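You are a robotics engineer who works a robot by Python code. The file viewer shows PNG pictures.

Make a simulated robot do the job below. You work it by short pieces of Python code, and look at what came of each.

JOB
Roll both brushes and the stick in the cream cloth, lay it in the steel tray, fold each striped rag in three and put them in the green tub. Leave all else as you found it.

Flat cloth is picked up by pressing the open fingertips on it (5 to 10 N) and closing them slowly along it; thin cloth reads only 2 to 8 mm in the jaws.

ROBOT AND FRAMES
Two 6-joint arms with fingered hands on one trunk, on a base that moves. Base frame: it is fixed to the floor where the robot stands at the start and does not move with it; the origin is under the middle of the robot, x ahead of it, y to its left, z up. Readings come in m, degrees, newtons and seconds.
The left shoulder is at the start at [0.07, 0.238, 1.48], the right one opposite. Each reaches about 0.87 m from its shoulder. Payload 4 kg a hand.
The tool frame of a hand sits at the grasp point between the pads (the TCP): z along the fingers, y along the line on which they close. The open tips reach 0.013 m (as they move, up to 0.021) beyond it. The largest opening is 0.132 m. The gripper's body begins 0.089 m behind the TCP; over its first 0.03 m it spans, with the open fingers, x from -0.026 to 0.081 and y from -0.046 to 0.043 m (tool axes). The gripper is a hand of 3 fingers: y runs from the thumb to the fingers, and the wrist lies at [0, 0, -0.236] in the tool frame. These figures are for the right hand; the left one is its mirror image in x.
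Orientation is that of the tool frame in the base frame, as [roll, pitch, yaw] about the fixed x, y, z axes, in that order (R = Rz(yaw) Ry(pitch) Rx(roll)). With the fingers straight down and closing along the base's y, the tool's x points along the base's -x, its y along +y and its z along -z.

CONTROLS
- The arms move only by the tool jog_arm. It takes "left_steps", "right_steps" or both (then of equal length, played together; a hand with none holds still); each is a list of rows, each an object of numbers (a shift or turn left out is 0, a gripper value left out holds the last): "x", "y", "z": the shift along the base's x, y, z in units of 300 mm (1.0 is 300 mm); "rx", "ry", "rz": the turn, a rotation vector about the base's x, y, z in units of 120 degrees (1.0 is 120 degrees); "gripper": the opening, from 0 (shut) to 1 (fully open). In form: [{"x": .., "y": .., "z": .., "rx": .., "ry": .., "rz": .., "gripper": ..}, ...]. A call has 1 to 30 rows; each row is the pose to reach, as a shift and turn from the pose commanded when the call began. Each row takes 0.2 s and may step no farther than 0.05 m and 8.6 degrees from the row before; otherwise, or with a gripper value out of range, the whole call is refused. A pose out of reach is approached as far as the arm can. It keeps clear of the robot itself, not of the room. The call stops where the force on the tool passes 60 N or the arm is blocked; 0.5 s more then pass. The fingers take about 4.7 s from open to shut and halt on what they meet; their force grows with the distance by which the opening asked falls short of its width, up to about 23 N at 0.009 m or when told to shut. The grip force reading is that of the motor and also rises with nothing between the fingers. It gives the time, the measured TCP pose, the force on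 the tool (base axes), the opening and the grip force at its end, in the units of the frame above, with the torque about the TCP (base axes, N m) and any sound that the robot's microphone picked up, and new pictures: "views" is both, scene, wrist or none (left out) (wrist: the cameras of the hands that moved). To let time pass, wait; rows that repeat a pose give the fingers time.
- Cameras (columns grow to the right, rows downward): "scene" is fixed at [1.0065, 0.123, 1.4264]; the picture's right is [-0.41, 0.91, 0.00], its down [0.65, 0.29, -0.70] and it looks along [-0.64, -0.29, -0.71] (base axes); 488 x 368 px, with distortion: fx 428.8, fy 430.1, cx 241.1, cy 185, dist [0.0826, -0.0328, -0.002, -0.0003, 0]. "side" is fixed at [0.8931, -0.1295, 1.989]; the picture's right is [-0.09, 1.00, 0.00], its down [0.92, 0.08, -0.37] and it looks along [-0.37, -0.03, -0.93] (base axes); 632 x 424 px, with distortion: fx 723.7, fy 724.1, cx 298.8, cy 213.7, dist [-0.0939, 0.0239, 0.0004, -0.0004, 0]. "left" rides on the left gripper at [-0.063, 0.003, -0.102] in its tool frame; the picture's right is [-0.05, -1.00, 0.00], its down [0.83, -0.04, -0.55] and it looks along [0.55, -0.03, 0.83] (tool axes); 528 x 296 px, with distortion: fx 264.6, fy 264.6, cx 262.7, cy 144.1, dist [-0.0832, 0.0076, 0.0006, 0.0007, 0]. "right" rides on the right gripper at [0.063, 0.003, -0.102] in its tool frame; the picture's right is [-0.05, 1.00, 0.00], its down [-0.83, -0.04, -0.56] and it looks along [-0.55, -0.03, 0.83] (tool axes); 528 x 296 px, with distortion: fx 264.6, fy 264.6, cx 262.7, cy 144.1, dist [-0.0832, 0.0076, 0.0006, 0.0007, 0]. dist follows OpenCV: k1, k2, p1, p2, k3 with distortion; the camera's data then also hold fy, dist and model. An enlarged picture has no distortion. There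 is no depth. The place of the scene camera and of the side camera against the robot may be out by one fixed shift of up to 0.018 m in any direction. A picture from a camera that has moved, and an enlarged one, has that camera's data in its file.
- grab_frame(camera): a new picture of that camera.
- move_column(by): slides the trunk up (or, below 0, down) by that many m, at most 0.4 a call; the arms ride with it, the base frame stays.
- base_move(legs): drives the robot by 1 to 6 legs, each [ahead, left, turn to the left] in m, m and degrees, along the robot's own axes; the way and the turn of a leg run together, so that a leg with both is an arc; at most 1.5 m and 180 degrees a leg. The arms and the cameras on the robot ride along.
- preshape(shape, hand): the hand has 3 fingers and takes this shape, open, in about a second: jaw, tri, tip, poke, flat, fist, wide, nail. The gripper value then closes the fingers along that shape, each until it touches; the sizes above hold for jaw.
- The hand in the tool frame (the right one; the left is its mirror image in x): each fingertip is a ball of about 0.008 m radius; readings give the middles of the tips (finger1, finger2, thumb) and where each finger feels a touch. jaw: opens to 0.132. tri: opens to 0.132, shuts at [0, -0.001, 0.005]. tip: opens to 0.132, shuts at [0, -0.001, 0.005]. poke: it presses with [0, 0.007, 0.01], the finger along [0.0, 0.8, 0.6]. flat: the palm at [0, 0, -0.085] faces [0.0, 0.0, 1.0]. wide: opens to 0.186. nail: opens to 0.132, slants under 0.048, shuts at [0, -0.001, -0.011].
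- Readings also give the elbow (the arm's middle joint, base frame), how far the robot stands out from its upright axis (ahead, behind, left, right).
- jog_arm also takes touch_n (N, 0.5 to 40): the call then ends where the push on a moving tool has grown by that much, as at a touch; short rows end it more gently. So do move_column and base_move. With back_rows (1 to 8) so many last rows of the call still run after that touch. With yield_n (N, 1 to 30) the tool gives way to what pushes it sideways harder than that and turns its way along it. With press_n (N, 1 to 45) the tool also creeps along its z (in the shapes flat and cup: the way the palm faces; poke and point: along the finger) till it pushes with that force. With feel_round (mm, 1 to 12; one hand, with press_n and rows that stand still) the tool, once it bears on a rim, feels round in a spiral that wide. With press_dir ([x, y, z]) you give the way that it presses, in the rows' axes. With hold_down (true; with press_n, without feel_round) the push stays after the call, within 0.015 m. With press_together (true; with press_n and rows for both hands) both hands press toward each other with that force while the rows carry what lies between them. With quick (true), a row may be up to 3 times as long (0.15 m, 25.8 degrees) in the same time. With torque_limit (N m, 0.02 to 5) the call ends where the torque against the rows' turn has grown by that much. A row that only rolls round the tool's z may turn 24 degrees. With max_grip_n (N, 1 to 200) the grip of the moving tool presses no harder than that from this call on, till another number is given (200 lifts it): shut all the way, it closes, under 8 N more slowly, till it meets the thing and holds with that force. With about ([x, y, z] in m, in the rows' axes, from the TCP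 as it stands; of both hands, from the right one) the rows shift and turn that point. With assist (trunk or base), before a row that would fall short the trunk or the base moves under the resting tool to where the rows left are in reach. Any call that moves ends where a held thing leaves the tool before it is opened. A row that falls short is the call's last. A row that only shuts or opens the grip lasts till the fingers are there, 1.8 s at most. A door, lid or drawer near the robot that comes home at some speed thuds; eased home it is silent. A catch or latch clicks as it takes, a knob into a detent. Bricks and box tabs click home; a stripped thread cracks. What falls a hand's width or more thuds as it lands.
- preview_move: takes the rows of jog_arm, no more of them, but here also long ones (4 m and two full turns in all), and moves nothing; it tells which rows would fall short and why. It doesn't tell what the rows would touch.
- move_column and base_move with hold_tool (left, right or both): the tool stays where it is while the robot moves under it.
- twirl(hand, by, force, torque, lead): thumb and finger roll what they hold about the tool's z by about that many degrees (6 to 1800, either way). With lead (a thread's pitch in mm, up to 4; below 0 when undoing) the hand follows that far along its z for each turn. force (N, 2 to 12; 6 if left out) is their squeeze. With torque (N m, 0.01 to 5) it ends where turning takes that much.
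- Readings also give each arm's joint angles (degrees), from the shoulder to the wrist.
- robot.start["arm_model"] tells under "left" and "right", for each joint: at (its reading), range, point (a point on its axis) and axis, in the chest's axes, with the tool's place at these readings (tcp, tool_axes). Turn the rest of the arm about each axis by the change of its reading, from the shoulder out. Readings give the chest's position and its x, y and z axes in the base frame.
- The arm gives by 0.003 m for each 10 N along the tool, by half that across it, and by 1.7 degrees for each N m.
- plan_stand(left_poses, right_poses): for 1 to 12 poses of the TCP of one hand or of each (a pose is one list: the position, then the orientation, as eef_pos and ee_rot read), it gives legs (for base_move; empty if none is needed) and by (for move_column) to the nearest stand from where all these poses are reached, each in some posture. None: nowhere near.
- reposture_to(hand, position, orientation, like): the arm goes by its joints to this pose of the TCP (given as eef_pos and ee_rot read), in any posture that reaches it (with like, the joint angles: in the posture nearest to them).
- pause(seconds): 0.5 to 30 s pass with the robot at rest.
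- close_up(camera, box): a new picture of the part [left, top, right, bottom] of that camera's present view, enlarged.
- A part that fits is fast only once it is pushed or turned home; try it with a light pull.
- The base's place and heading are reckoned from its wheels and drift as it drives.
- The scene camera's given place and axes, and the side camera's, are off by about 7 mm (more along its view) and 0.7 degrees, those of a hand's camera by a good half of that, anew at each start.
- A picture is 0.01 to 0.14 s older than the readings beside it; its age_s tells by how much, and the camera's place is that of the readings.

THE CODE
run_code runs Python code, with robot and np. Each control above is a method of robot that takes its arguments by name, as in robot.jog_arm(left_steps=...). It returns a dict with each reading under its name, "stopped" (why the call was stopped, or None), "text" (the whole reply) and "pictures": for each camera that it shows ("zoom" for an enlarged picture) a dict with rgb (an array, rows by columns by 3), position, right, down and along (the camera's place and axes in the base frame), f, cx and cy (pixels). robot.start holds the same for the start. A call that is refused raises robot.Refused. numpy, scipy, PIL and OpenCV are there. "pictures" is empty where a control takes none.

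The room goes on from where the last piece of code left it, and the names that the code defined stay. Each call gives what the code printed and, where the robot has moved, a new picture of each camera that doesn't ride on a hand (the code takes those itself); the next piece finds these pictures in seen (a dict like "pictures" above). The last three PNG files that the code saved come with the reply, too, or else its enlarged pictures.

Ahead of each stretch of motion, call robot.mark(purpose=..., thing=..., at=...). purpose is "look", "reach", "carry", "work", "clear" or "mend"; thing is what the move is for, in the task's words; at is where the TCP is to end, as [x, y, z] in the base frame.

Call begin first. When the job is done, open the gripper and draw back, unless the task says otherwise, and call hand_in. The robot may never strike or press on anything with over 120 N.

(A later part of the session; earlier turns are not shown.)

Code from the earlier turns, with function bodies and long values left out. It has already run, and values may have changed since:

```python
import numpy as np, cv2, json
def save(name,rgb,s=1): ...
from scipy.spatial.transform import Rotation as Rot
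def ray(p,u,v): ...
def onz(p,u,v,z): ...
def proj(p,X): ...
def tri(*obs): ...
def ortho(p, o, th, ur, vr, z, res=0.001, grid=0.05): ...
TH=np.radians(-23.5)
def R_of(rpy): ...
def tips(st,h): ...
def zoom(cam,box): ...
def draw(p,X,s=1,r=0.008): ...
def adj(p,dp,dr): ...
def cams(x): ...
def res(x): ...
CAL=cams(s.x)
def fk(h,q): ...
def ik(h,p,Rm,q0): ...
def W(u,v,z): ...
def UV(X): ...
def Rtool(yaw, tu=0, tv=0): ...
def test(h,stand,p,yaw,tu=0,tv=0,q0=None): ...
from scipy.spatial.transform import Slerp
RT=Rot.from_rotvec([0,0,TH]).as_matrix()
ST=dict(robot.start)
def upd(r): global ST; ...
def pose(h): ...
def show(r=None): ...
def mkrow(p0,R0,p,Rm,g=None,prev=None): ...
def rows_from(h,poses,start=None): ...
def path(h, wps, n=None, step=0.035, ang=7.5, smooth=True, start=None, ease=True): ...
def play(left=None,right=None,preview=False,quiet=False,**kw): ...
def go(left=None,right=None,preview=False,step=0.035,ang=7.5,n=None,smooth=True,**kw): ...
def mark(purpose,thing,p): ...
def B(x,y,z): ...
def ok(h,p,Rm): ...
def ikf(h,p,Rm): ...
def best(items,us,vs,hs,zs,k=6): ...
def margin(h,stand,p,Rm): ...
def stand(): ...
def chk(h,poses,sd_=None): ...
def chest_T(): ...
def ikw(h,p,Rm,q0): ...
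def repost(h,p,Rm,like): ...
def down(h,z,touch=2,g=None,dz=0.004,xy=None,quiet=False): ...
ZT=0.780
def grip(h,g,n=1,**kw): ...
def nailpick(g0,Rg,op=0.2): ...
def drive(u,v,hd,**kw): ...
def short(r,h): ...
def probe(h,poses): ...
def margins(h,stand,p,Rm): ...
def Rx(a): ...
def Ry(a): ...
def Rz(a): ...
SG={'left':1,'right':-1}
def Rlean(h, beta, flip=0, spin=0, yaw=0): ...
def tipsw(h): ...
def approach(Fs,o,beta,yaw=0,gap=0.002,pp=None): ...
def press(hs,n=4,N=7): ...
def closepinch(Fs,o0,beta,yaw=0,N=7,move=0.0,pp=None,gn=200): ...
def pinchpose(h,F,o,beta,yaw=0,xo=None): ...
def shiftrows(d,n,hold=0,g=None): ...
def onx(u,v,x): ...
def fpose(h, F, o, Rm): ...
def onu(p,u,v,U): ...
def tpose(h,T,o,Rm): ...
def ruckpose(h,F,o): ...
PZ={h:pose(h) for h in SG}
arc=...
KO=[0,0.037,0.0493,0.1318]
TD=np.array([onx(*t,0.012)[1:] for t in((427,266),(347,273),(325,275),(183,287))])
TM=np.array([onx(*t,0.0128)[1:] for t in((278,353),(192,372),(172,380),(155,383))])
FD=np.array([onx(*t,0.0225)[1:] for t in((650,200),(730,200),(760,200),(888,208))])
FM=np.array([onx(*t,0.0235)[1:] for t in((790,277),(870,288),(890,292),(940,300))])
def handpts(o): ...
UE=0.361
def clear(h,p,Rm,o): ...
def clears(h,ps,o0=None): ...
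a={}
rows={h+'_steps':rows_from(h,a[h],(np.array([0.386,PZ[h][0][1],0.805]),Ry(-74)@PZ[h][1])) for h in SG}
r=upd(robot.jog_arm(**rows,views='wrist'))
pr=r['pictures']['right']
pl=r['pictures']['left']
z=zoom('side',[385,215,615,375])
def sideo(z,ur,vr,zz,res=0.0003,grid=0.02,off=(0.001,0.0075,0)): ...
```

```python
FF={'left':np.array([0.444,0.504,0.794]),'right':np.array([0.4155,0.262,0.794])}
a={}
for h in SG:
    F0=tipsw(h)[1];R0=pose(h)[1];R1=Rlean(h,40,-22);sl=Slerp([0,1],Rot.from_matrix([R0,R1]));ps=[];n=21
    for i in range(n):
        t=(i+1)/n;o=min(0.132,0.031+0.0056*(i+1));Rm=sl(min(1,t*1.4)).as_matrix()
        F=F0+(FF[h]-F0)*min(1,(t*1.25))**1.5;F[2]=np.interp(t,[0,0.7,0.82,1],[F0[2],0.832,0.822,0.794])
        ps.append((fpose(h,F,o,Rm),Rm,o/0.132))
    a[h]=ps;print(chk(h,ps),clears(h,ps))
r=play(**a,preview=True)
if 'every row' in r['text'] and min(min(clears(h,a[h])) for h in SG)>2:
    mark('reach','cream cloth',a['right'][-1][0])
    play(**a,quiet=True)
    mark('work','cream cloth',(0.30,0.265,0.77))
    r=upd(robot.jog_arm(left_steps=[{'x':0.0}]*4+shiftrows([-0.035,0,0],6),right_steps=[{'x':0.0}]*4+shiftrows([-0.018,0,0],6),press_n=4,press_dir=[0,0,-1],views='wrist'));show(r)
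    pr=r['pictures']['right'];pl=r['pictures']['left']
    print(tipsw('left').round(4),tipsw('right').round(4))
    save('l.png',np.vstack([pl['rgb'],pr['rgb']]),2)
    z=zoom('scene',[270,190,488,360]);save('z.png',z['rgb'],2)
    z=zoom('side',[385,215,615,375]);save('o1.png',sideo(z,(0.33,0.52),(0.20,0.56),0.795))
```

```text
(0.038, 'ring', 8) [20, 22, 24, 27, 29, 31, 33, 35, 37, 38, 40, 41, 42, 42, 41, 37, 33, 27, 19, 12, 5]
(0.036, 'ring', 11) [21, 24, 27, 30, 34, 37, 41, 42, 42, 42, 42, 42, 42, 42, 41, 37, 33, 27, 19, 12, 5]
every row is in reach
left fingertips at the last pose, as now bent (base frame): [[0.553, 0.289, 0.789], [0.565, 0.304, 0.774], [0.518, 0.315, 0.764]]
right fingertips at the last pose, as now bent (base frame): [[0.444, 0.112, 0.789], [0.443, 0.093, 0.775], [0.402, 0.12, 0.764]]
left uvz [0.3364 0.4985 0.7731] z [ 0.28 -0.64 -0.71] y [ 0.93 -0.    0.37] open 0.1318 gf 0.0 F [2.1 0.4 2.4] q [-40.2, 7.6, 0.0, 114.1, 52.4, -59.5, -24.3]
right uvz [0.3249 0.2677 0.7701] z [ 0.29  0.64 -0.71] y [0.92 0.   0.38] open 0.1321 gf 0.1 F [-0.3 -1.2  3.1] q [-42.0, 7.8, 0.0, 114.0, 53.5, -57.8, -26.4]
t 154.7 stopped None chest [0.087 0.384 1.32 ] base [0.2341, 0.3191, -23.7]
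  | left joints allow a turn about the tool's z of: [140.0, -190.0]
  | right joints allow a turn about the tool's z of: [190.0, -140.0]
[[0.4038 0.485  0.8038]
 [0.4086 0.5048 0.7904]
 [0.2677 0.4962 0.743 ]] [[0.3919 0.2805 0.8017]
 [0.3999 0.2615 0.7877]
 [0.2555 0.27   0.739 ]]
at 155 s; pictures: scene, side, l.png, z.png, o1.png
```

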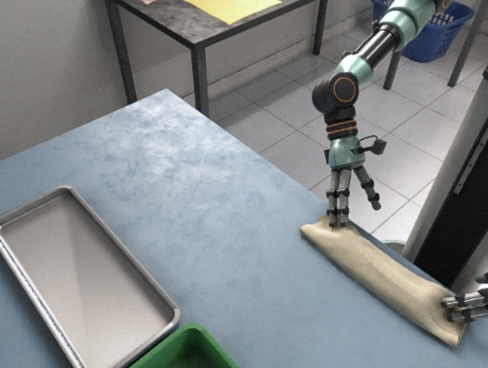

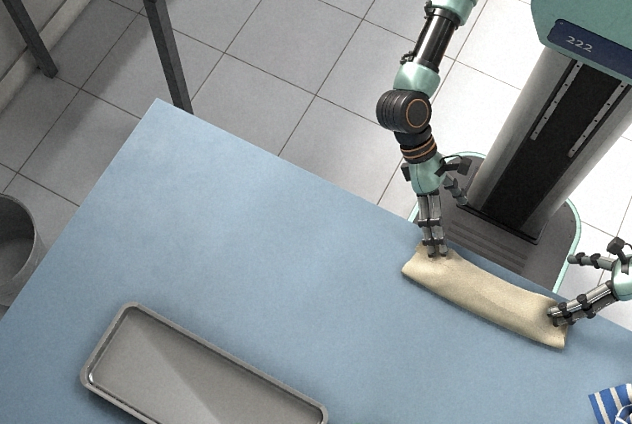

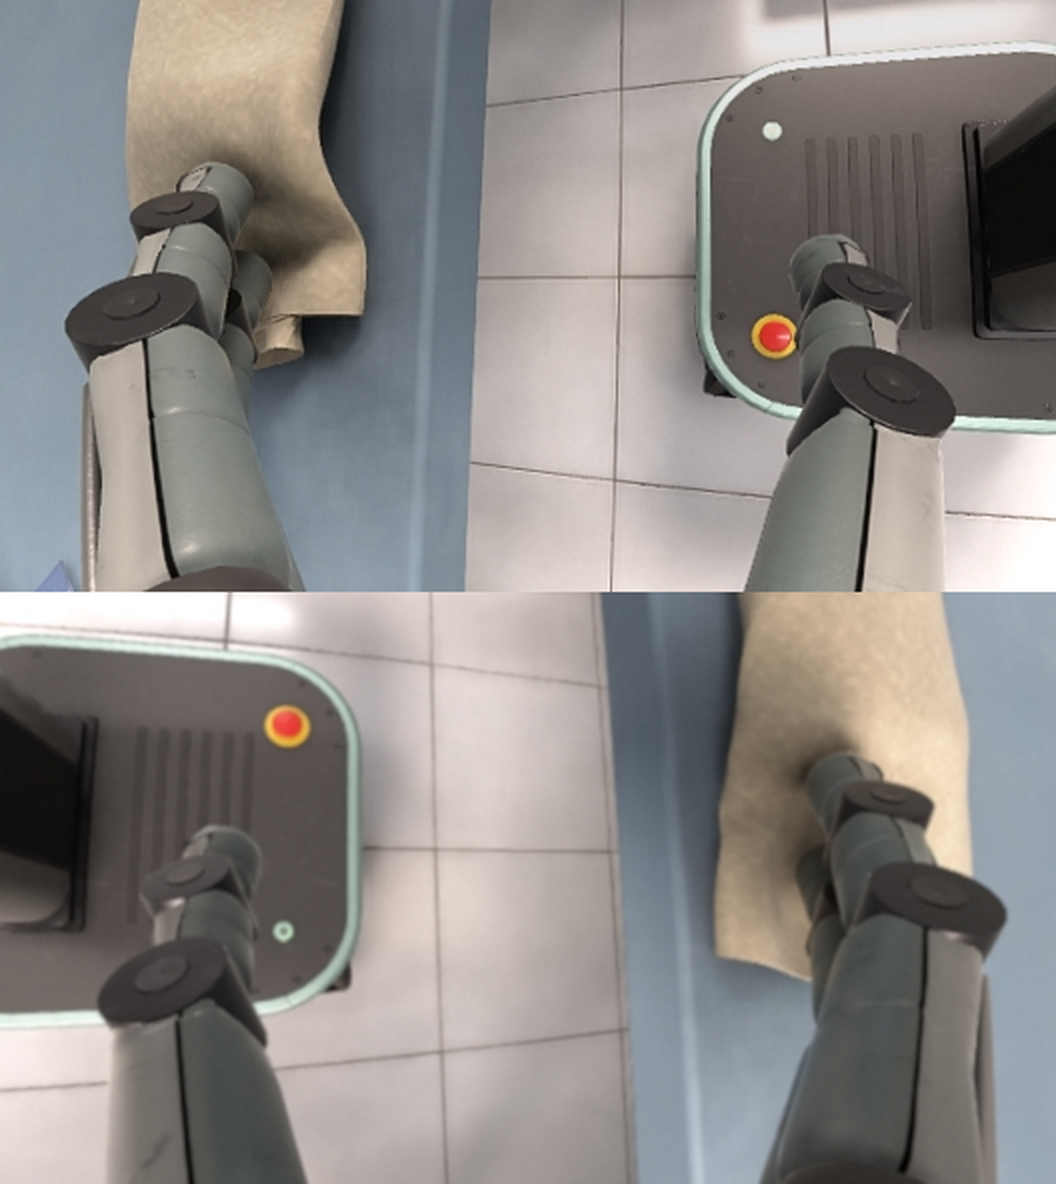

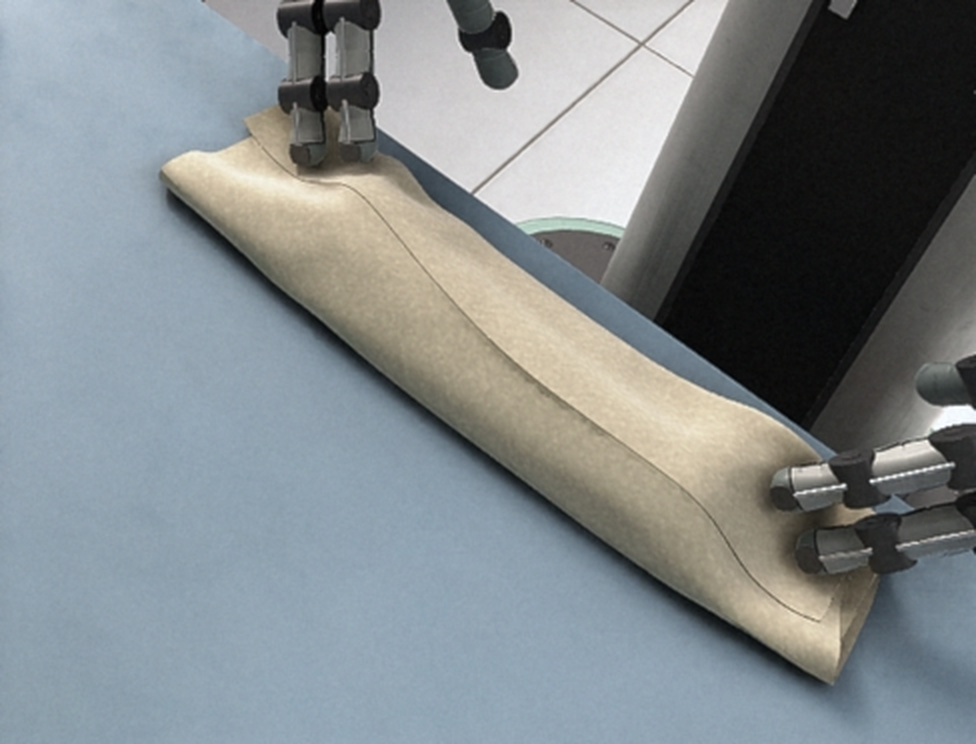

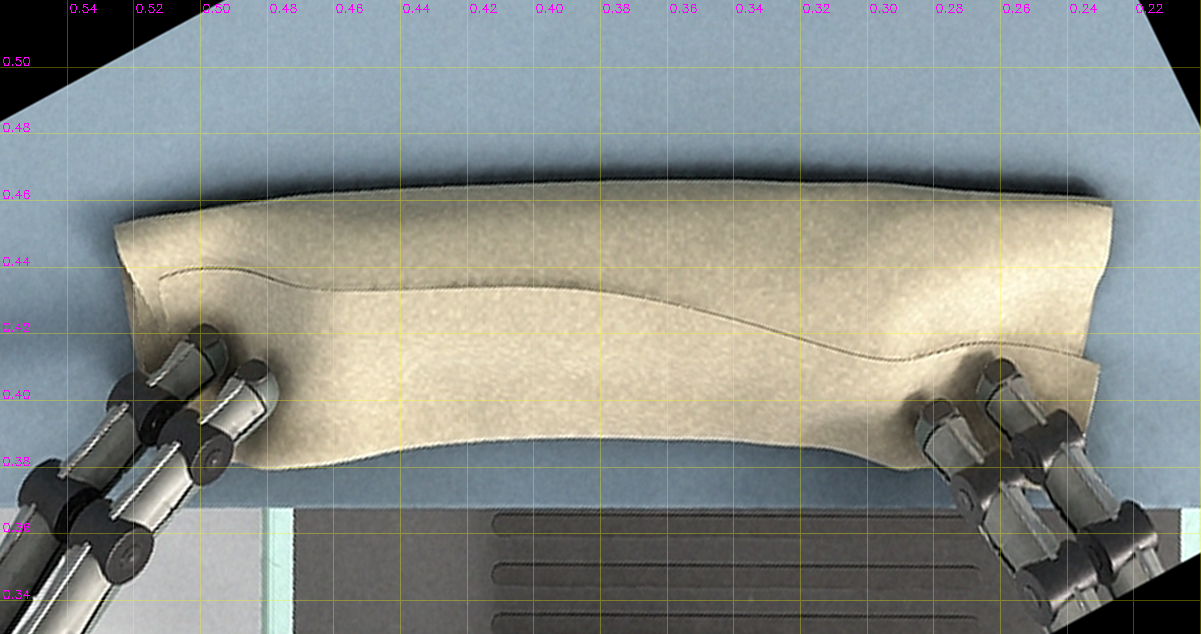

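```python
pL,RL=pose('left')
mark('clear','cream cloth',(0.36,0.62,0.90))
wl=[(pL+[0,0,0.03],RL,None),((0.36,0.60,0.90),Rlean('left',25,-15),None)]
ps=path('left',wl);print(chk('left',ps),clears('left',ps))
play(left=ps,quiet=True)
mark('carry','cream cloth',(0.345,0.07,0.77))
pR,RR=pose('right');print(chk('right',[(pR+np.array([0.02,-0.2,0])*t,RR) for t in np.linspace(0,1,8)]))
s_=np.cumsum([0.3,0.6]+[1]*10+[0.6,0.3]);s_=s_/s_[-1]
rows=[]
for t in s_:
    d=RT@np.array([0.02*t,-0.2*t,0])/0.3;rows.append({'x':float(d[0]),'y':float(d[1]),'z':0.0})
r=upd(robot.jog_arm(right_steps=[{'x':0.0}]+rows,press_n=4.5,press_dir=[0,0,-1],views='wrist'));show(r)
z=zoom('scene',[200,140,420,306]);save('z.png',z['rgb'],2)
z=zoom('side',[290,170,530,330]);save('o1.png',sideo(z,(0.33,0.52),(0.0,0.38),0.795))
```

```text
(-0.001, 'ring', 5) [20, 43, 66, 88, 101, 110]
(0.047, 'ring', 7)
left uvz [0.36   0.6    0.8999] z [ 0.23 -0.42 -0.88] y [0.97 0.   0.26] open 0.1318 gf 0.1 F [1.3 0.5 1.5] q [-43.2, 54.9, 0.0, 140.6, 48.9, -57.0, 32.3]
right uvz [0.3452 0.069  0.7706] z [ 0.29  0.64 -0.71] y [0.92 0.01 0.39] open 0.1318 gf 0.0 F [-1.1  0.4  4.5] q [-42.3, 48.6, 0.0, 98.2, 103.8, -43.7, -43.2]
t 159.8 stopped None chest [0.087 0.384 1.32 ] base [0.2341, 0.3191, -23.7]
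  | right joints allow a turn about the tool's z of: [210.0, -130.0]
at 160 s; pictures: scene, side, z.png, o1.png
```

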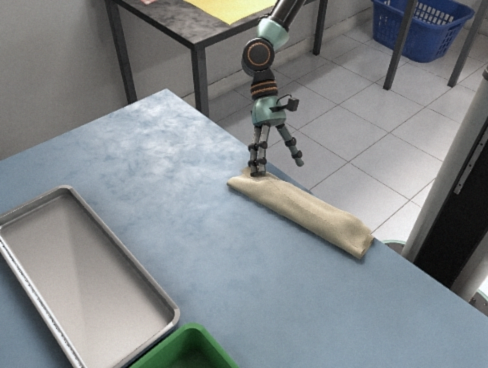

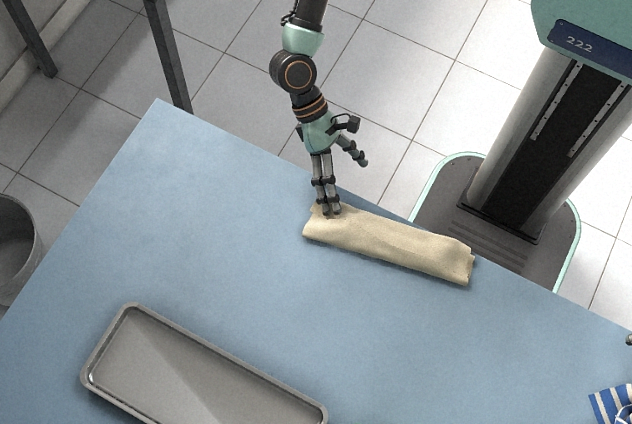

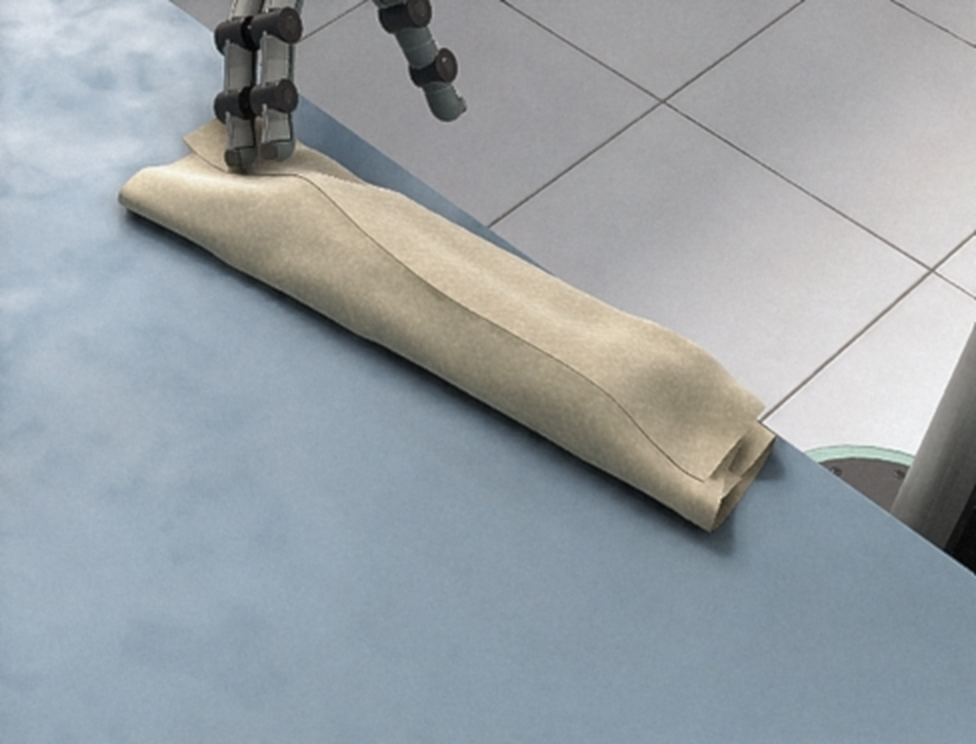

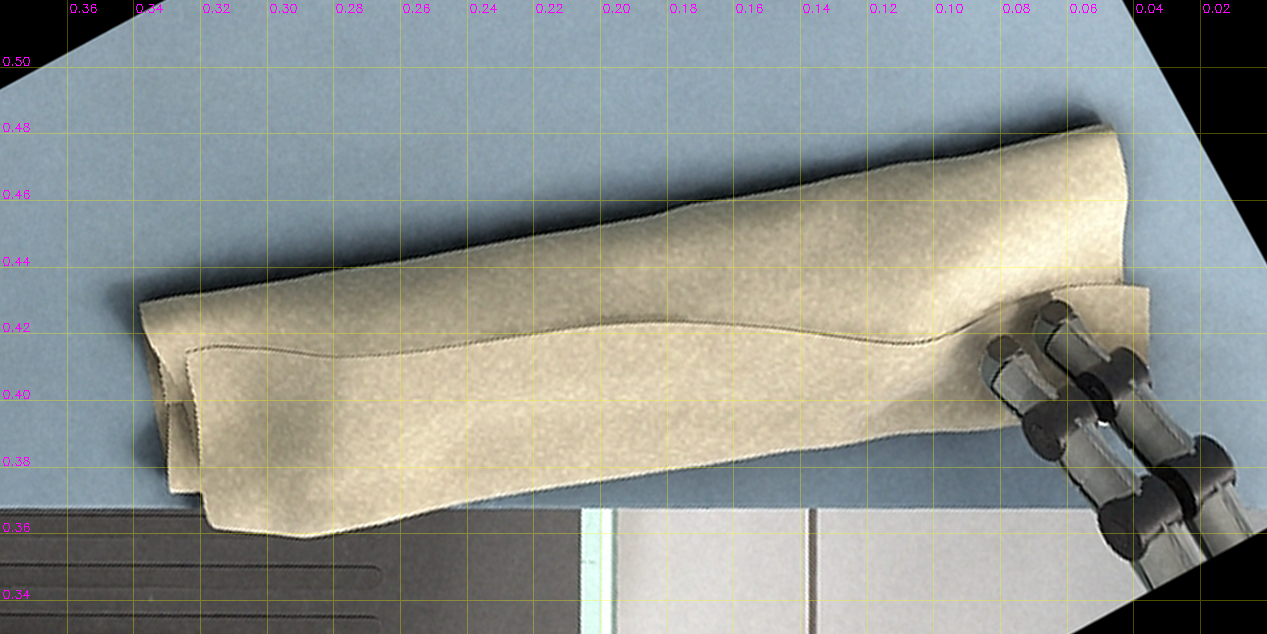

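```python
def Rg_(flip,beta=6,yaw=9.7): return Rz(yaw)@Ry(flip)@Rx(beta)@Rtool(-90)
Pg=np.array([0.418,0.184,0.7965])
mark('reach','cream cloth',Pg)
pR,RR=pose('right')
w=[(pR+[0,0,0.035],RR,0.66),((0.385,0.13,0.845),Rg_(-12,20),None),((0.415,0.182,0.845),Rg_(0),None),(Pg+[0,0,0.012],Rg_(0),None),(Pg,Rg_(0),None)]
ps=path('right',w,step=0.022);print(chk('right',ps),clears('right',ps))
r=play(right=ps,preview=True)
if 'every row' in r['text']:
    r=play(right=ps,views='wrist');pr=r['pictures']['right'];print(tipsw('right').round(4))
    save('r.png',pr['rgb'],2)
    z=zoom('scene',[200,140,420,306]);save('z.png',z['rgb'],2)
```

```text
(0.009, 'ring', 3) [10, 26, 36, 43, 45, 45, 46, 47, 46, 31, 13, 1]
every row is in reach
right fingertips at the last pose, as now bent (base frame): [[0.531, -0.005, 0.792], [0.525, -0.028, 0.789], [0.382, 0.02, 0.792]]
left uvz [0.3605 0.6006 0.8996] z [ 0.23 -0.42 -0.88] y [0.97 0.   0.26] open 0.1318 gf 0.1 F [1.3 0.3 1.5] q [-43.2, 54.9, 0.0, 140.6, 48.9, -57.0, 32.3]
right uvz [0.4177 0.1828 0.7958] z [-0.02  0.1  -0.99] y [ 0.99  0.16 -0.01] open 0.0862 gf 0.0 F [0.1 0.2 1.7] q [-14.2, -3.4, 0.0, 114.7, 2.5, -101.9, -9.9]
t 163.3 stopped None chest [0.088 0.385 1.32 ] base [0.2341, 0.3191, -23.7]
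  | right_touch: [-, [-0.0163, 0.0538, 0.014], -]
  | right joints allow a turn about the tool's z of: [180.0, -160.0]
[[0.4658 0.2033 0.7921]
 [0.4715 0.1798 0.7898]
 [0.3654 0.1739 0.792 ]]
at 163 s; pictures: scene, side, r.png, z.png
```

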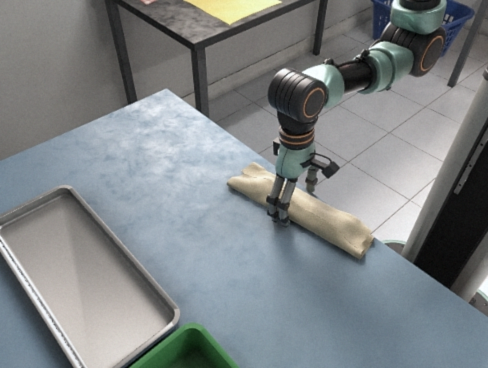

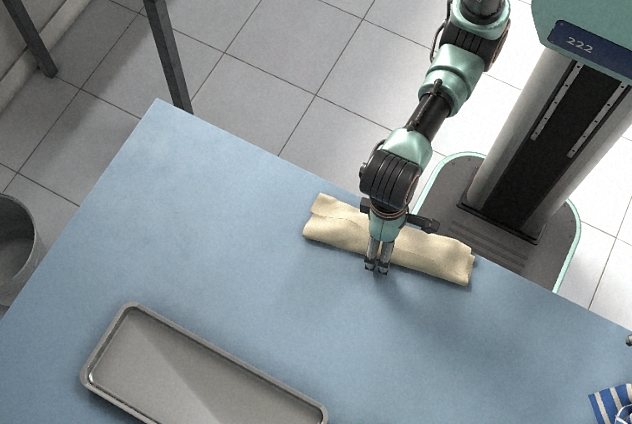

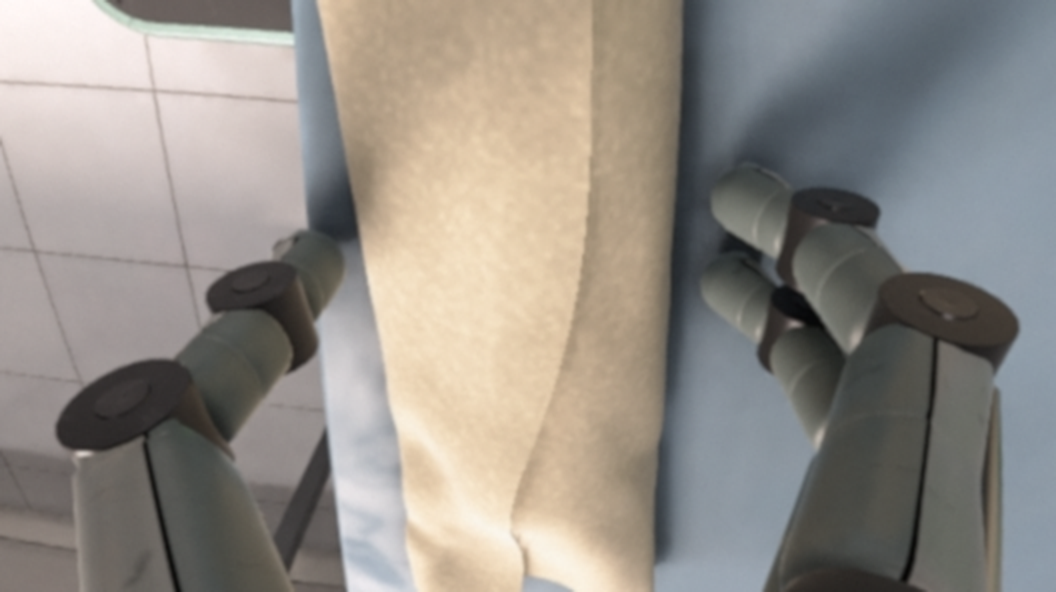

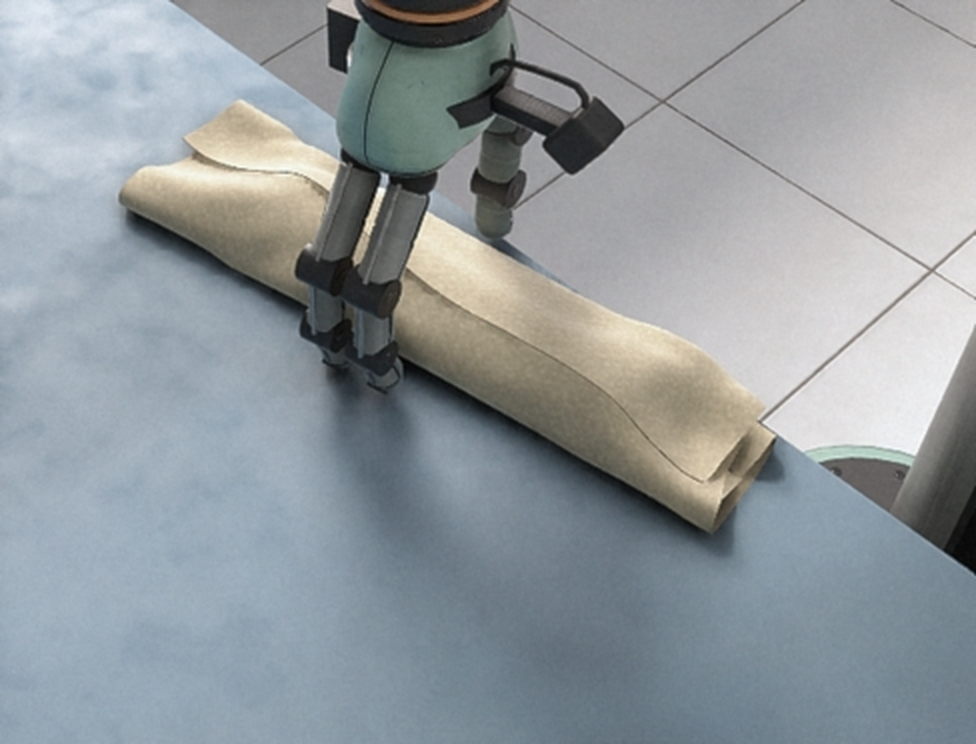

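```python
p,Rm=pose('right');p=p+[0.002,0,0.0008]
r=play(right=[(p,Rg_(0,4),0.0)]*12,max_grip_n=8,views='wrist');pr=r['pictures']['right'];print(tipsw('right').round(4))
save('r.png',pr['rgb'],2)
z=zoom('scene',[200,140,420,306]);save('z.png',z['rgb'],2)
z=zoom('side',[290,170,530,330]);save('z2.png',z['rgb'],2)
```

```text
left uvz [0.3606 0.6006 0.8996] z [ 0.23 -0.42 -0.88] y [0.97 0.   0.26] open 0.1318 gf 0.0 F [1.4 0.4 1.5] q [-43.2, 54.9, 0.0, 140.6, 48.9, -57.0, 32.3]
right uvz [0.4195 0.1827 0.797 ] z [-0.02  0.07 -1.  ] y [ 0.99  0.16 -0.01] open 0.0322 gf 0.1 F [ 0.3 -0.2  1.5] q [-14.2, -5.3, 0.0, 114.9, -1.2, -101.7, -11.1]
t 166.1 stopped None chest [0.088 0.385 1.32 ] base [0.234, 0.3191, -23.7]
  | right joints allow a turn about the tool's z of: [180.0, -160.0]
[[0.44   0.1982 0.7911]
 [0.4423 0.1748 0.7897]
 [0.3894 0.1781 0.7925]]
at 167 s; pictures: scene, side, r.png, z.png, z2.png
```

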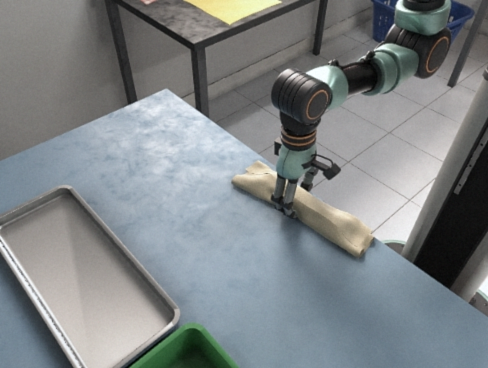

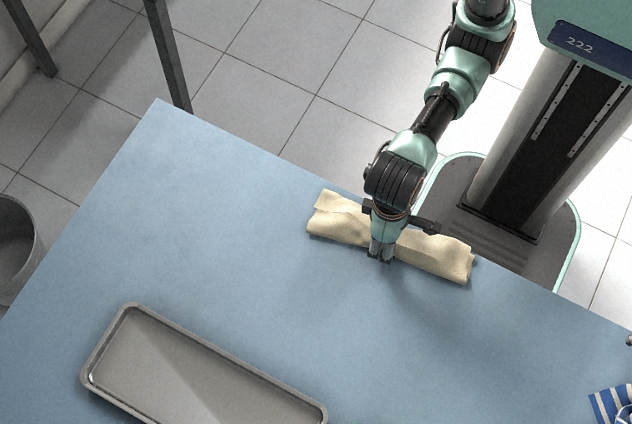

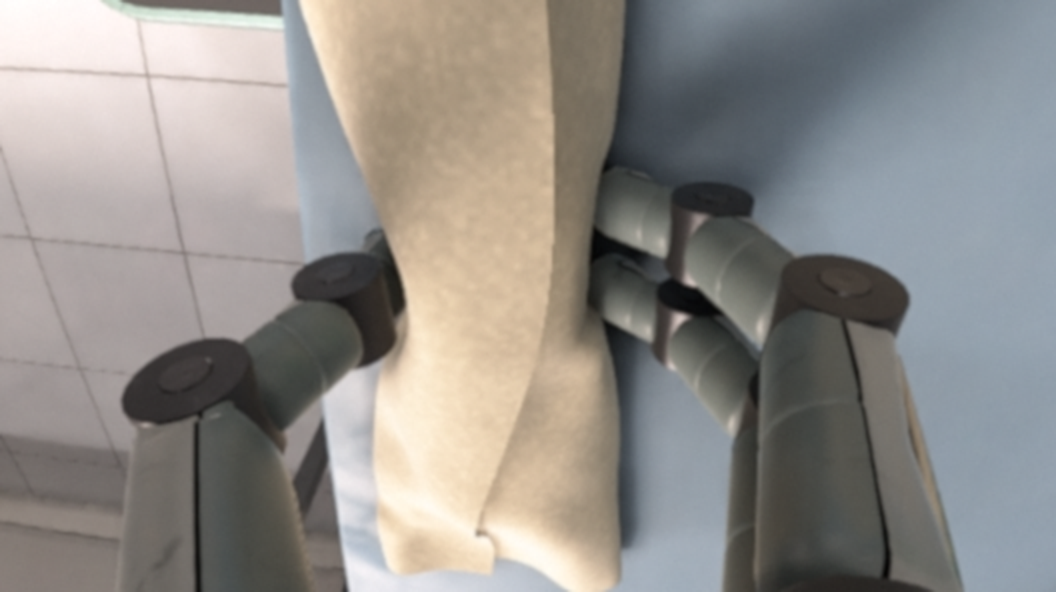

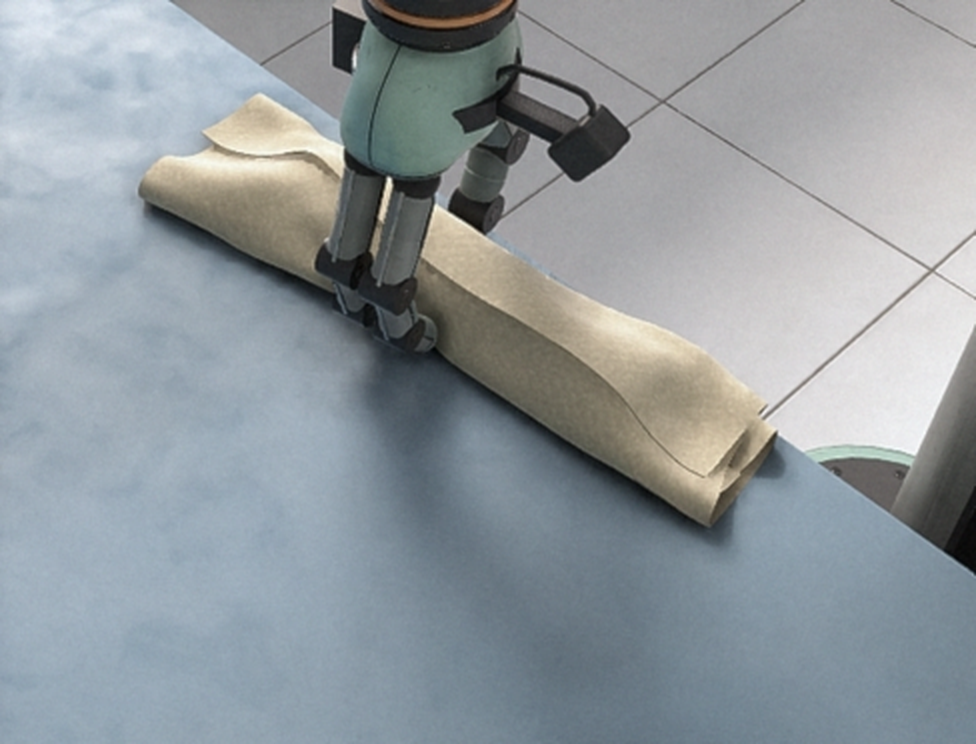

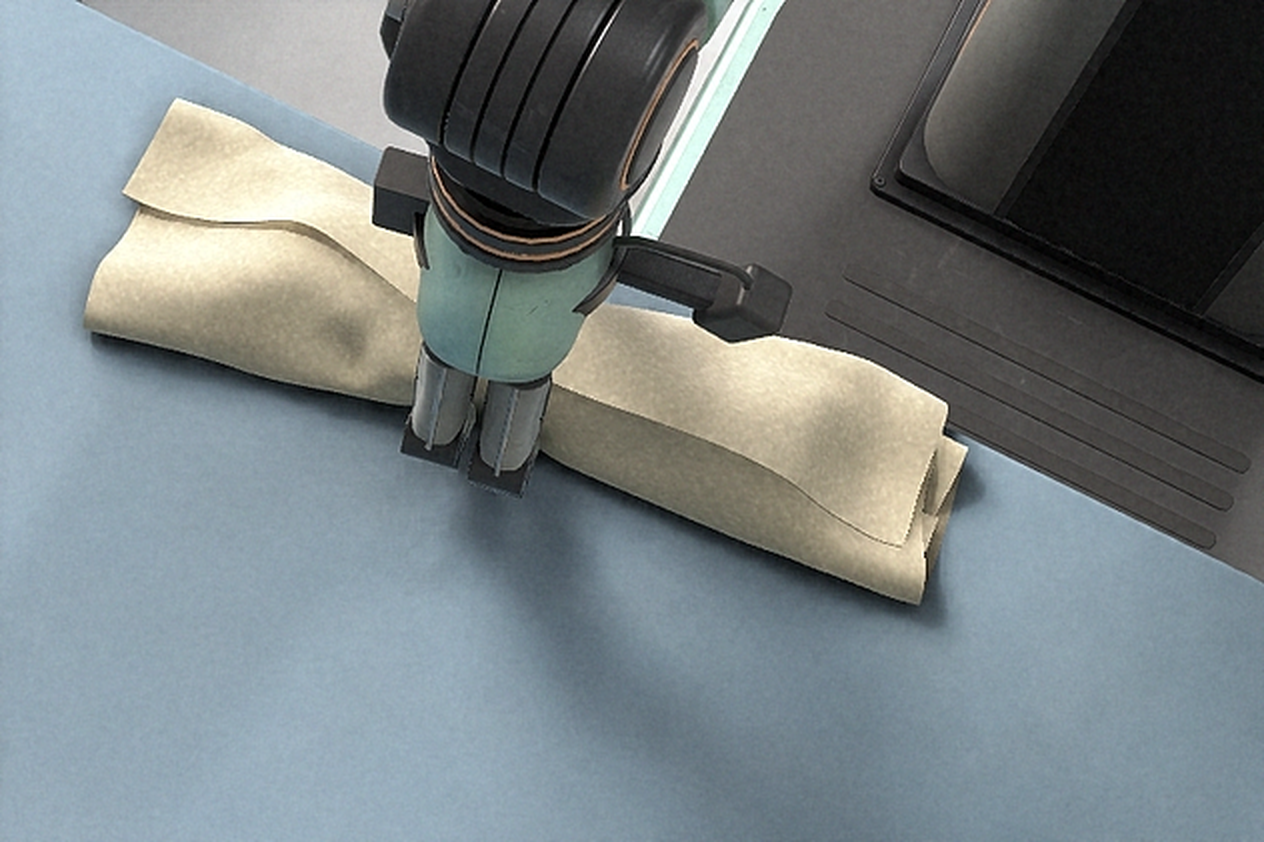

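```python
r=upd(robot.pause(seconds=0.5));show(r);print(tipsw('right').round(4),ST['right_fingertips'])
for f,z in((-20,0.815),(-45,0.835),(-70,0.85),(-90,0.86),(-110,0.87),(-125,0.88)):
    print(f,chk('right',[((0.43,0.17,z),Rg_(f,4,3))]),round(clear('right',(0.43,0.17,z),Rg_(f,4,3),0.034),3),ikw('right',(0.43,0.17,z),Rg_(f,4,3),[-20,0,0,100,0,-100-f,0])[0].round())
```

```text
left uvz [0.3604 0.6005 0.8997] z [ 0.23 -0.42 -0.88] y [0.97 0.   0.26] open 0.1318 gf 0.0 F [1.3 0.3 1.6] q [-43.2, 54.9, 0.0, 140.6, 48.9, -57.0, 32.3]
right uvz [0.4193 0.1828 0.7971] z [-0.02  0.07 -1.  ] y [ 0.99  0.16 -0.01] open 0.0332 gf 8.4 F [-0.6 -0.5  2.7] q [-14.1, -5.4, 0.0, 114.9, -1.3, -101.8, -11.1]
t 167.0 stopped None chest [0.088 0.385 1.32 ] base [0.234, 0.3191, -23.7]
  | right_touch: [-, -, [-0.0015, -0.0231, 0.0063]]
[[0.4386 0.1984 0.7932]
 [0.441  0.1756 0.7904]
 [0.3878 0.1775 0.7933]] [[0.012, 0.0216, 0.0046], [-0.011, 0.0203, 0.0058], [-0.0003, -0.0319, 0.004]]
-20 (0.033, 'ring', 0) 0.012 [-27.  -0.   0. 125.   5. -78.  -4.]
-45 (0.029, 'ring', 0) 0.023 [-44.   1.   0. 127.  10. -39.  -9.]
-70 (0.057, 'ring', 0) 0.026 [ -49.    2.    0.  114.  124.   -7. -124.]
-90 (0.068, 'abd', 0) 0.018 [-43.   1.   0.  98. -11.  36.  10.]
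-110 (0.064, 'abd', 0) 0.015 [-32.   1.   0.  77.  -7.  66.   5.]
-125 (0.048, 'far', 0) -0.003 [-21.   0.   0.  59.  -6.  87.   2.]
at 167 s; pictures: scene, side
```

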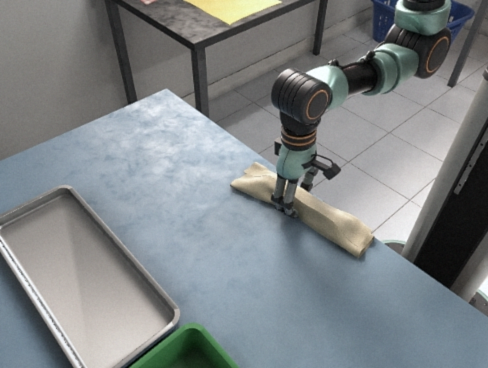

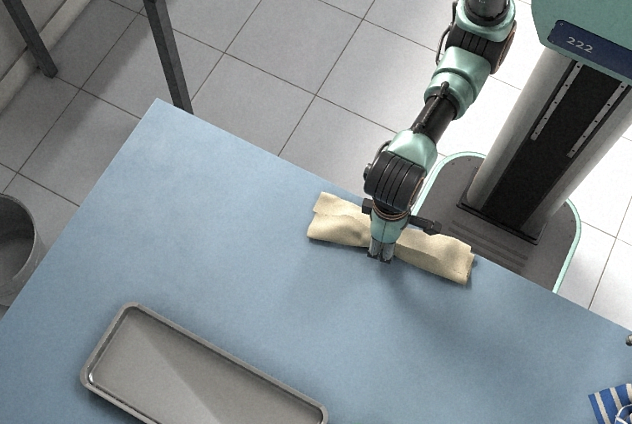

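```python
import inspect
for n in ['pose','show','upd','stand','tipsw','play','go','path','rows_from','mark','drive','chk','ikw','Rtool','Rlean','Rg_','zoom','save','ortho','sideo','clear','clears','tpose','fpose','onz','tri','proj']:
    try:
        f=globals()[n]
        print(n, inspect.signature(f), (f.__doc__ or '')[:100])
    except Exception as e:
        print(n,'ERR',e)
print(pose('right'), pose('left'))
print(stand())
a=robot.grab_frame(camera='scene'); b=robot.grab_frame(camera='side'); c=robot.grab_frame(camera='right')
print(a.keys())
save('s1',a['pictures']['scene']['rgb'],2); save('s2',b['pictures']['side']['rgb'],2); save('s3',c['pictures']['right']['rgb'],2)
```

```text
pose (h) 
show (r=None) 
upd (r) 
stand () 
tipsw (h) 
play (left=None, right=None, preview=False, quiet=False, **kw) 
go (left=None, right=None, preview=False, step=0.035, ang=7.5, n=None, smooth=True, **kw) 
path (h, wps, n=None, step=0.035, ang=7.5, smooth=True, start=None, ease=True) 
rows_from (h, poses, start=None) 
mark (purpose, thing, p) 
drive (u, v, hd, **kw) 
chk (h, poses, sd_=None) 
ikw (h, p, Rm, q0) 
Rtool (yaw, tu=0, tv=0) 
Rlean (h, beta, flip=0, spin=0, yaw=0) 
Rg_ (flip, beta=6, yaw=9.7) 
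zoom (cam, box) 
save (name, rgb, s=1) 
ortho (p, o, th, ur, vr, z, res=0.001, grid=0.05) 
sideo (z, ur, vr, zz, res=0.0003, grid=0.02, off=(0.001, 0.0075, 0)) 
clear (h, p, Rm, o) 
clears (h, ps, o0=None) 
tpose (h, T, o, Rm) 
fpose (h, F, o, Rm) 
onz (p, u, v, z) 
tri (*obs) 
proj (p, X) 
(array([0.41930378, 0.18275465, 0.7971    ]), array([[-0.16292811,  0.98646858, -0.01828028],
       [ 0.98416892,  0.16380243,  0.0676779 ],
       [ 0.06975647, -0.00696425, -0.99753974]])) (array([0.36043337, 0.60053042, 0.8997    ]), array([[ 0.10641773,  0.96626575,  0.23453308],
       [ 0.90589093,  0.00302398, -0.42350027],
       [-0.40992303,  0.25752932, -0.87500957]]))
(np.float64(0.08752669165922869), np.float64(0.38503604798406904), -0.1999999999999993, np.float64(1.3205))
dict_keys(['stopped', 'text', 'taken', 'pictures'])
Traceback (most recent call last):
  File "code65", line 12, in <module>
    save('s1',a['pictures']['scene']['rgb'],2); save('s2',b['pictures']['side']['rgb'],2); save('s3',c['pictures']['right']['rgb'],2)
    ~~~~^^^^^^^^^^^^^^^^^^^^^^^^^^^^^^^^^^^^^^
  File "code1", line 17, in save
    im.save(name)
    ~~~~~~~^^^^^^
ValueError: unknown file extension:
at 171 s; pictures: none, as the robot has not moved
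```

```python
save('s1.png',a['pictures']['scene']['rgb'],2); save('s2.png',b['pictures']['side']['rgb'],2); save('s3.png',c['pictures']['right']['rgb'],2)
print(a['text'][:1500])
import dis
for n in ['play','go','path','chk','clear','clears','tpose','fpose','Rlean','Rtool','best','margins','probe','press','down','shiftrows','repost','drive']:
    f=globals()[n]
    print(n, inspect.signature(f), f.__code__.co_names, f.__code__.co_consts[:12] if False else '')
```

```text
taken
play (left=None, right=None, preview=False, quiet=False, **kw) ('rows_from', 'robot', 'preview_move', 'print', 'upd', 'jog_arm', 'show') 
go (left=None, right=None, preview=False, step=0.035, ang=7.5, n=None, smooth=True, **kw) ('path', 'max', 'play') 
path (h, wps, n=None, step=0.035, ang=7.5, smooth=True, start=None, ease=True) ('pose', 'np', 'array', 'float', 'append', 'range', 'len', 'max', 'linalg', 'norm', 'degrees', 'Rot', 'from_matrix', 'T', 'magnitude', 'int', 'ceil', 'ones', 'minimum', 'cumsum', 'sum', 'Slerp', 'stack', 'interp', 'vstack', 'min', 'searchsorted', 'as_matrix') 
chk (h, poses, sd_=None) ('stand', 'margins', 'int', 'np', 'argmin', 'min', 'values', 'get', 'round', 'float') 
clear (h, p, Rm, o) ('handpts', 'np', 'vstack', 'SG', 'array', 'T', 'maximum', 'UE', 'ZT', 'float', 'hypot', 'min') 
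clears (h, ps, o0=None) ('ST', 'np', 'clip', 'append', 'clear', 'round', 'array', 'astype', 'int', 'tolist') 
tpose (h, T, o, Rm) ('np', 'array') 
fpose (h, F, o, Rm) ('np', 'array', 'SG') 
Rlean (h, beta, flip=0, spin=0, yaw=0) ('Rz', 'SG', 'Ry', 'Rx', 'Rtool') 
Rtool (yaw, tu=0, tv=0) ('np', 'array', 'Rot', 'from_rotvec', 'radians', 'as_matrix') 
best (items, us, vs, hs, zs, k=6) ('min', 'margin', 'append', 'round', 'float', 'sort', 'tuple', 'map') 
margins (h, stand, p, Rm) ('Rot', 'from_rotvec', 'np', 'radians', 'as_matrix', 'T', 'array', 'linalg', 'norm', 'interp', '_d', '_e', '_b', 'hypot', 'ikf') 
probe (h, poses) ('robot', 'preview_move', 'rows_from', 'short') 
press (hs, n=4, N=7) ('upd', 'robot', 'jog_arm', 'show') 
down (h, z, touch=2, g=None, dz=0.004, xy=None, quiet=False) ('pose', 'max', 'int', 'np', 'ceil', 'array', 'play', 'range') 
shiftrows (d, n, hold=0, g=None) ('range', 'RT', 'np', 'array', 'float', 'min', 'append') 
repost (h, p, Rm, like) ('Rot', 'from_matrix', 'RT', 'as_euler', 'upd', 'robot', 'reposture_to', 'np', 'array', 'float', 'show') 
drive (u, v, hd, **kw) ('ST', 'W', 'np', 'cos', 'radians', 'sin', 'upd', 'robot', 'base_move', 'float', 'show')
at 171 s; pictures: s1.png, s2.png, s3.png
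```

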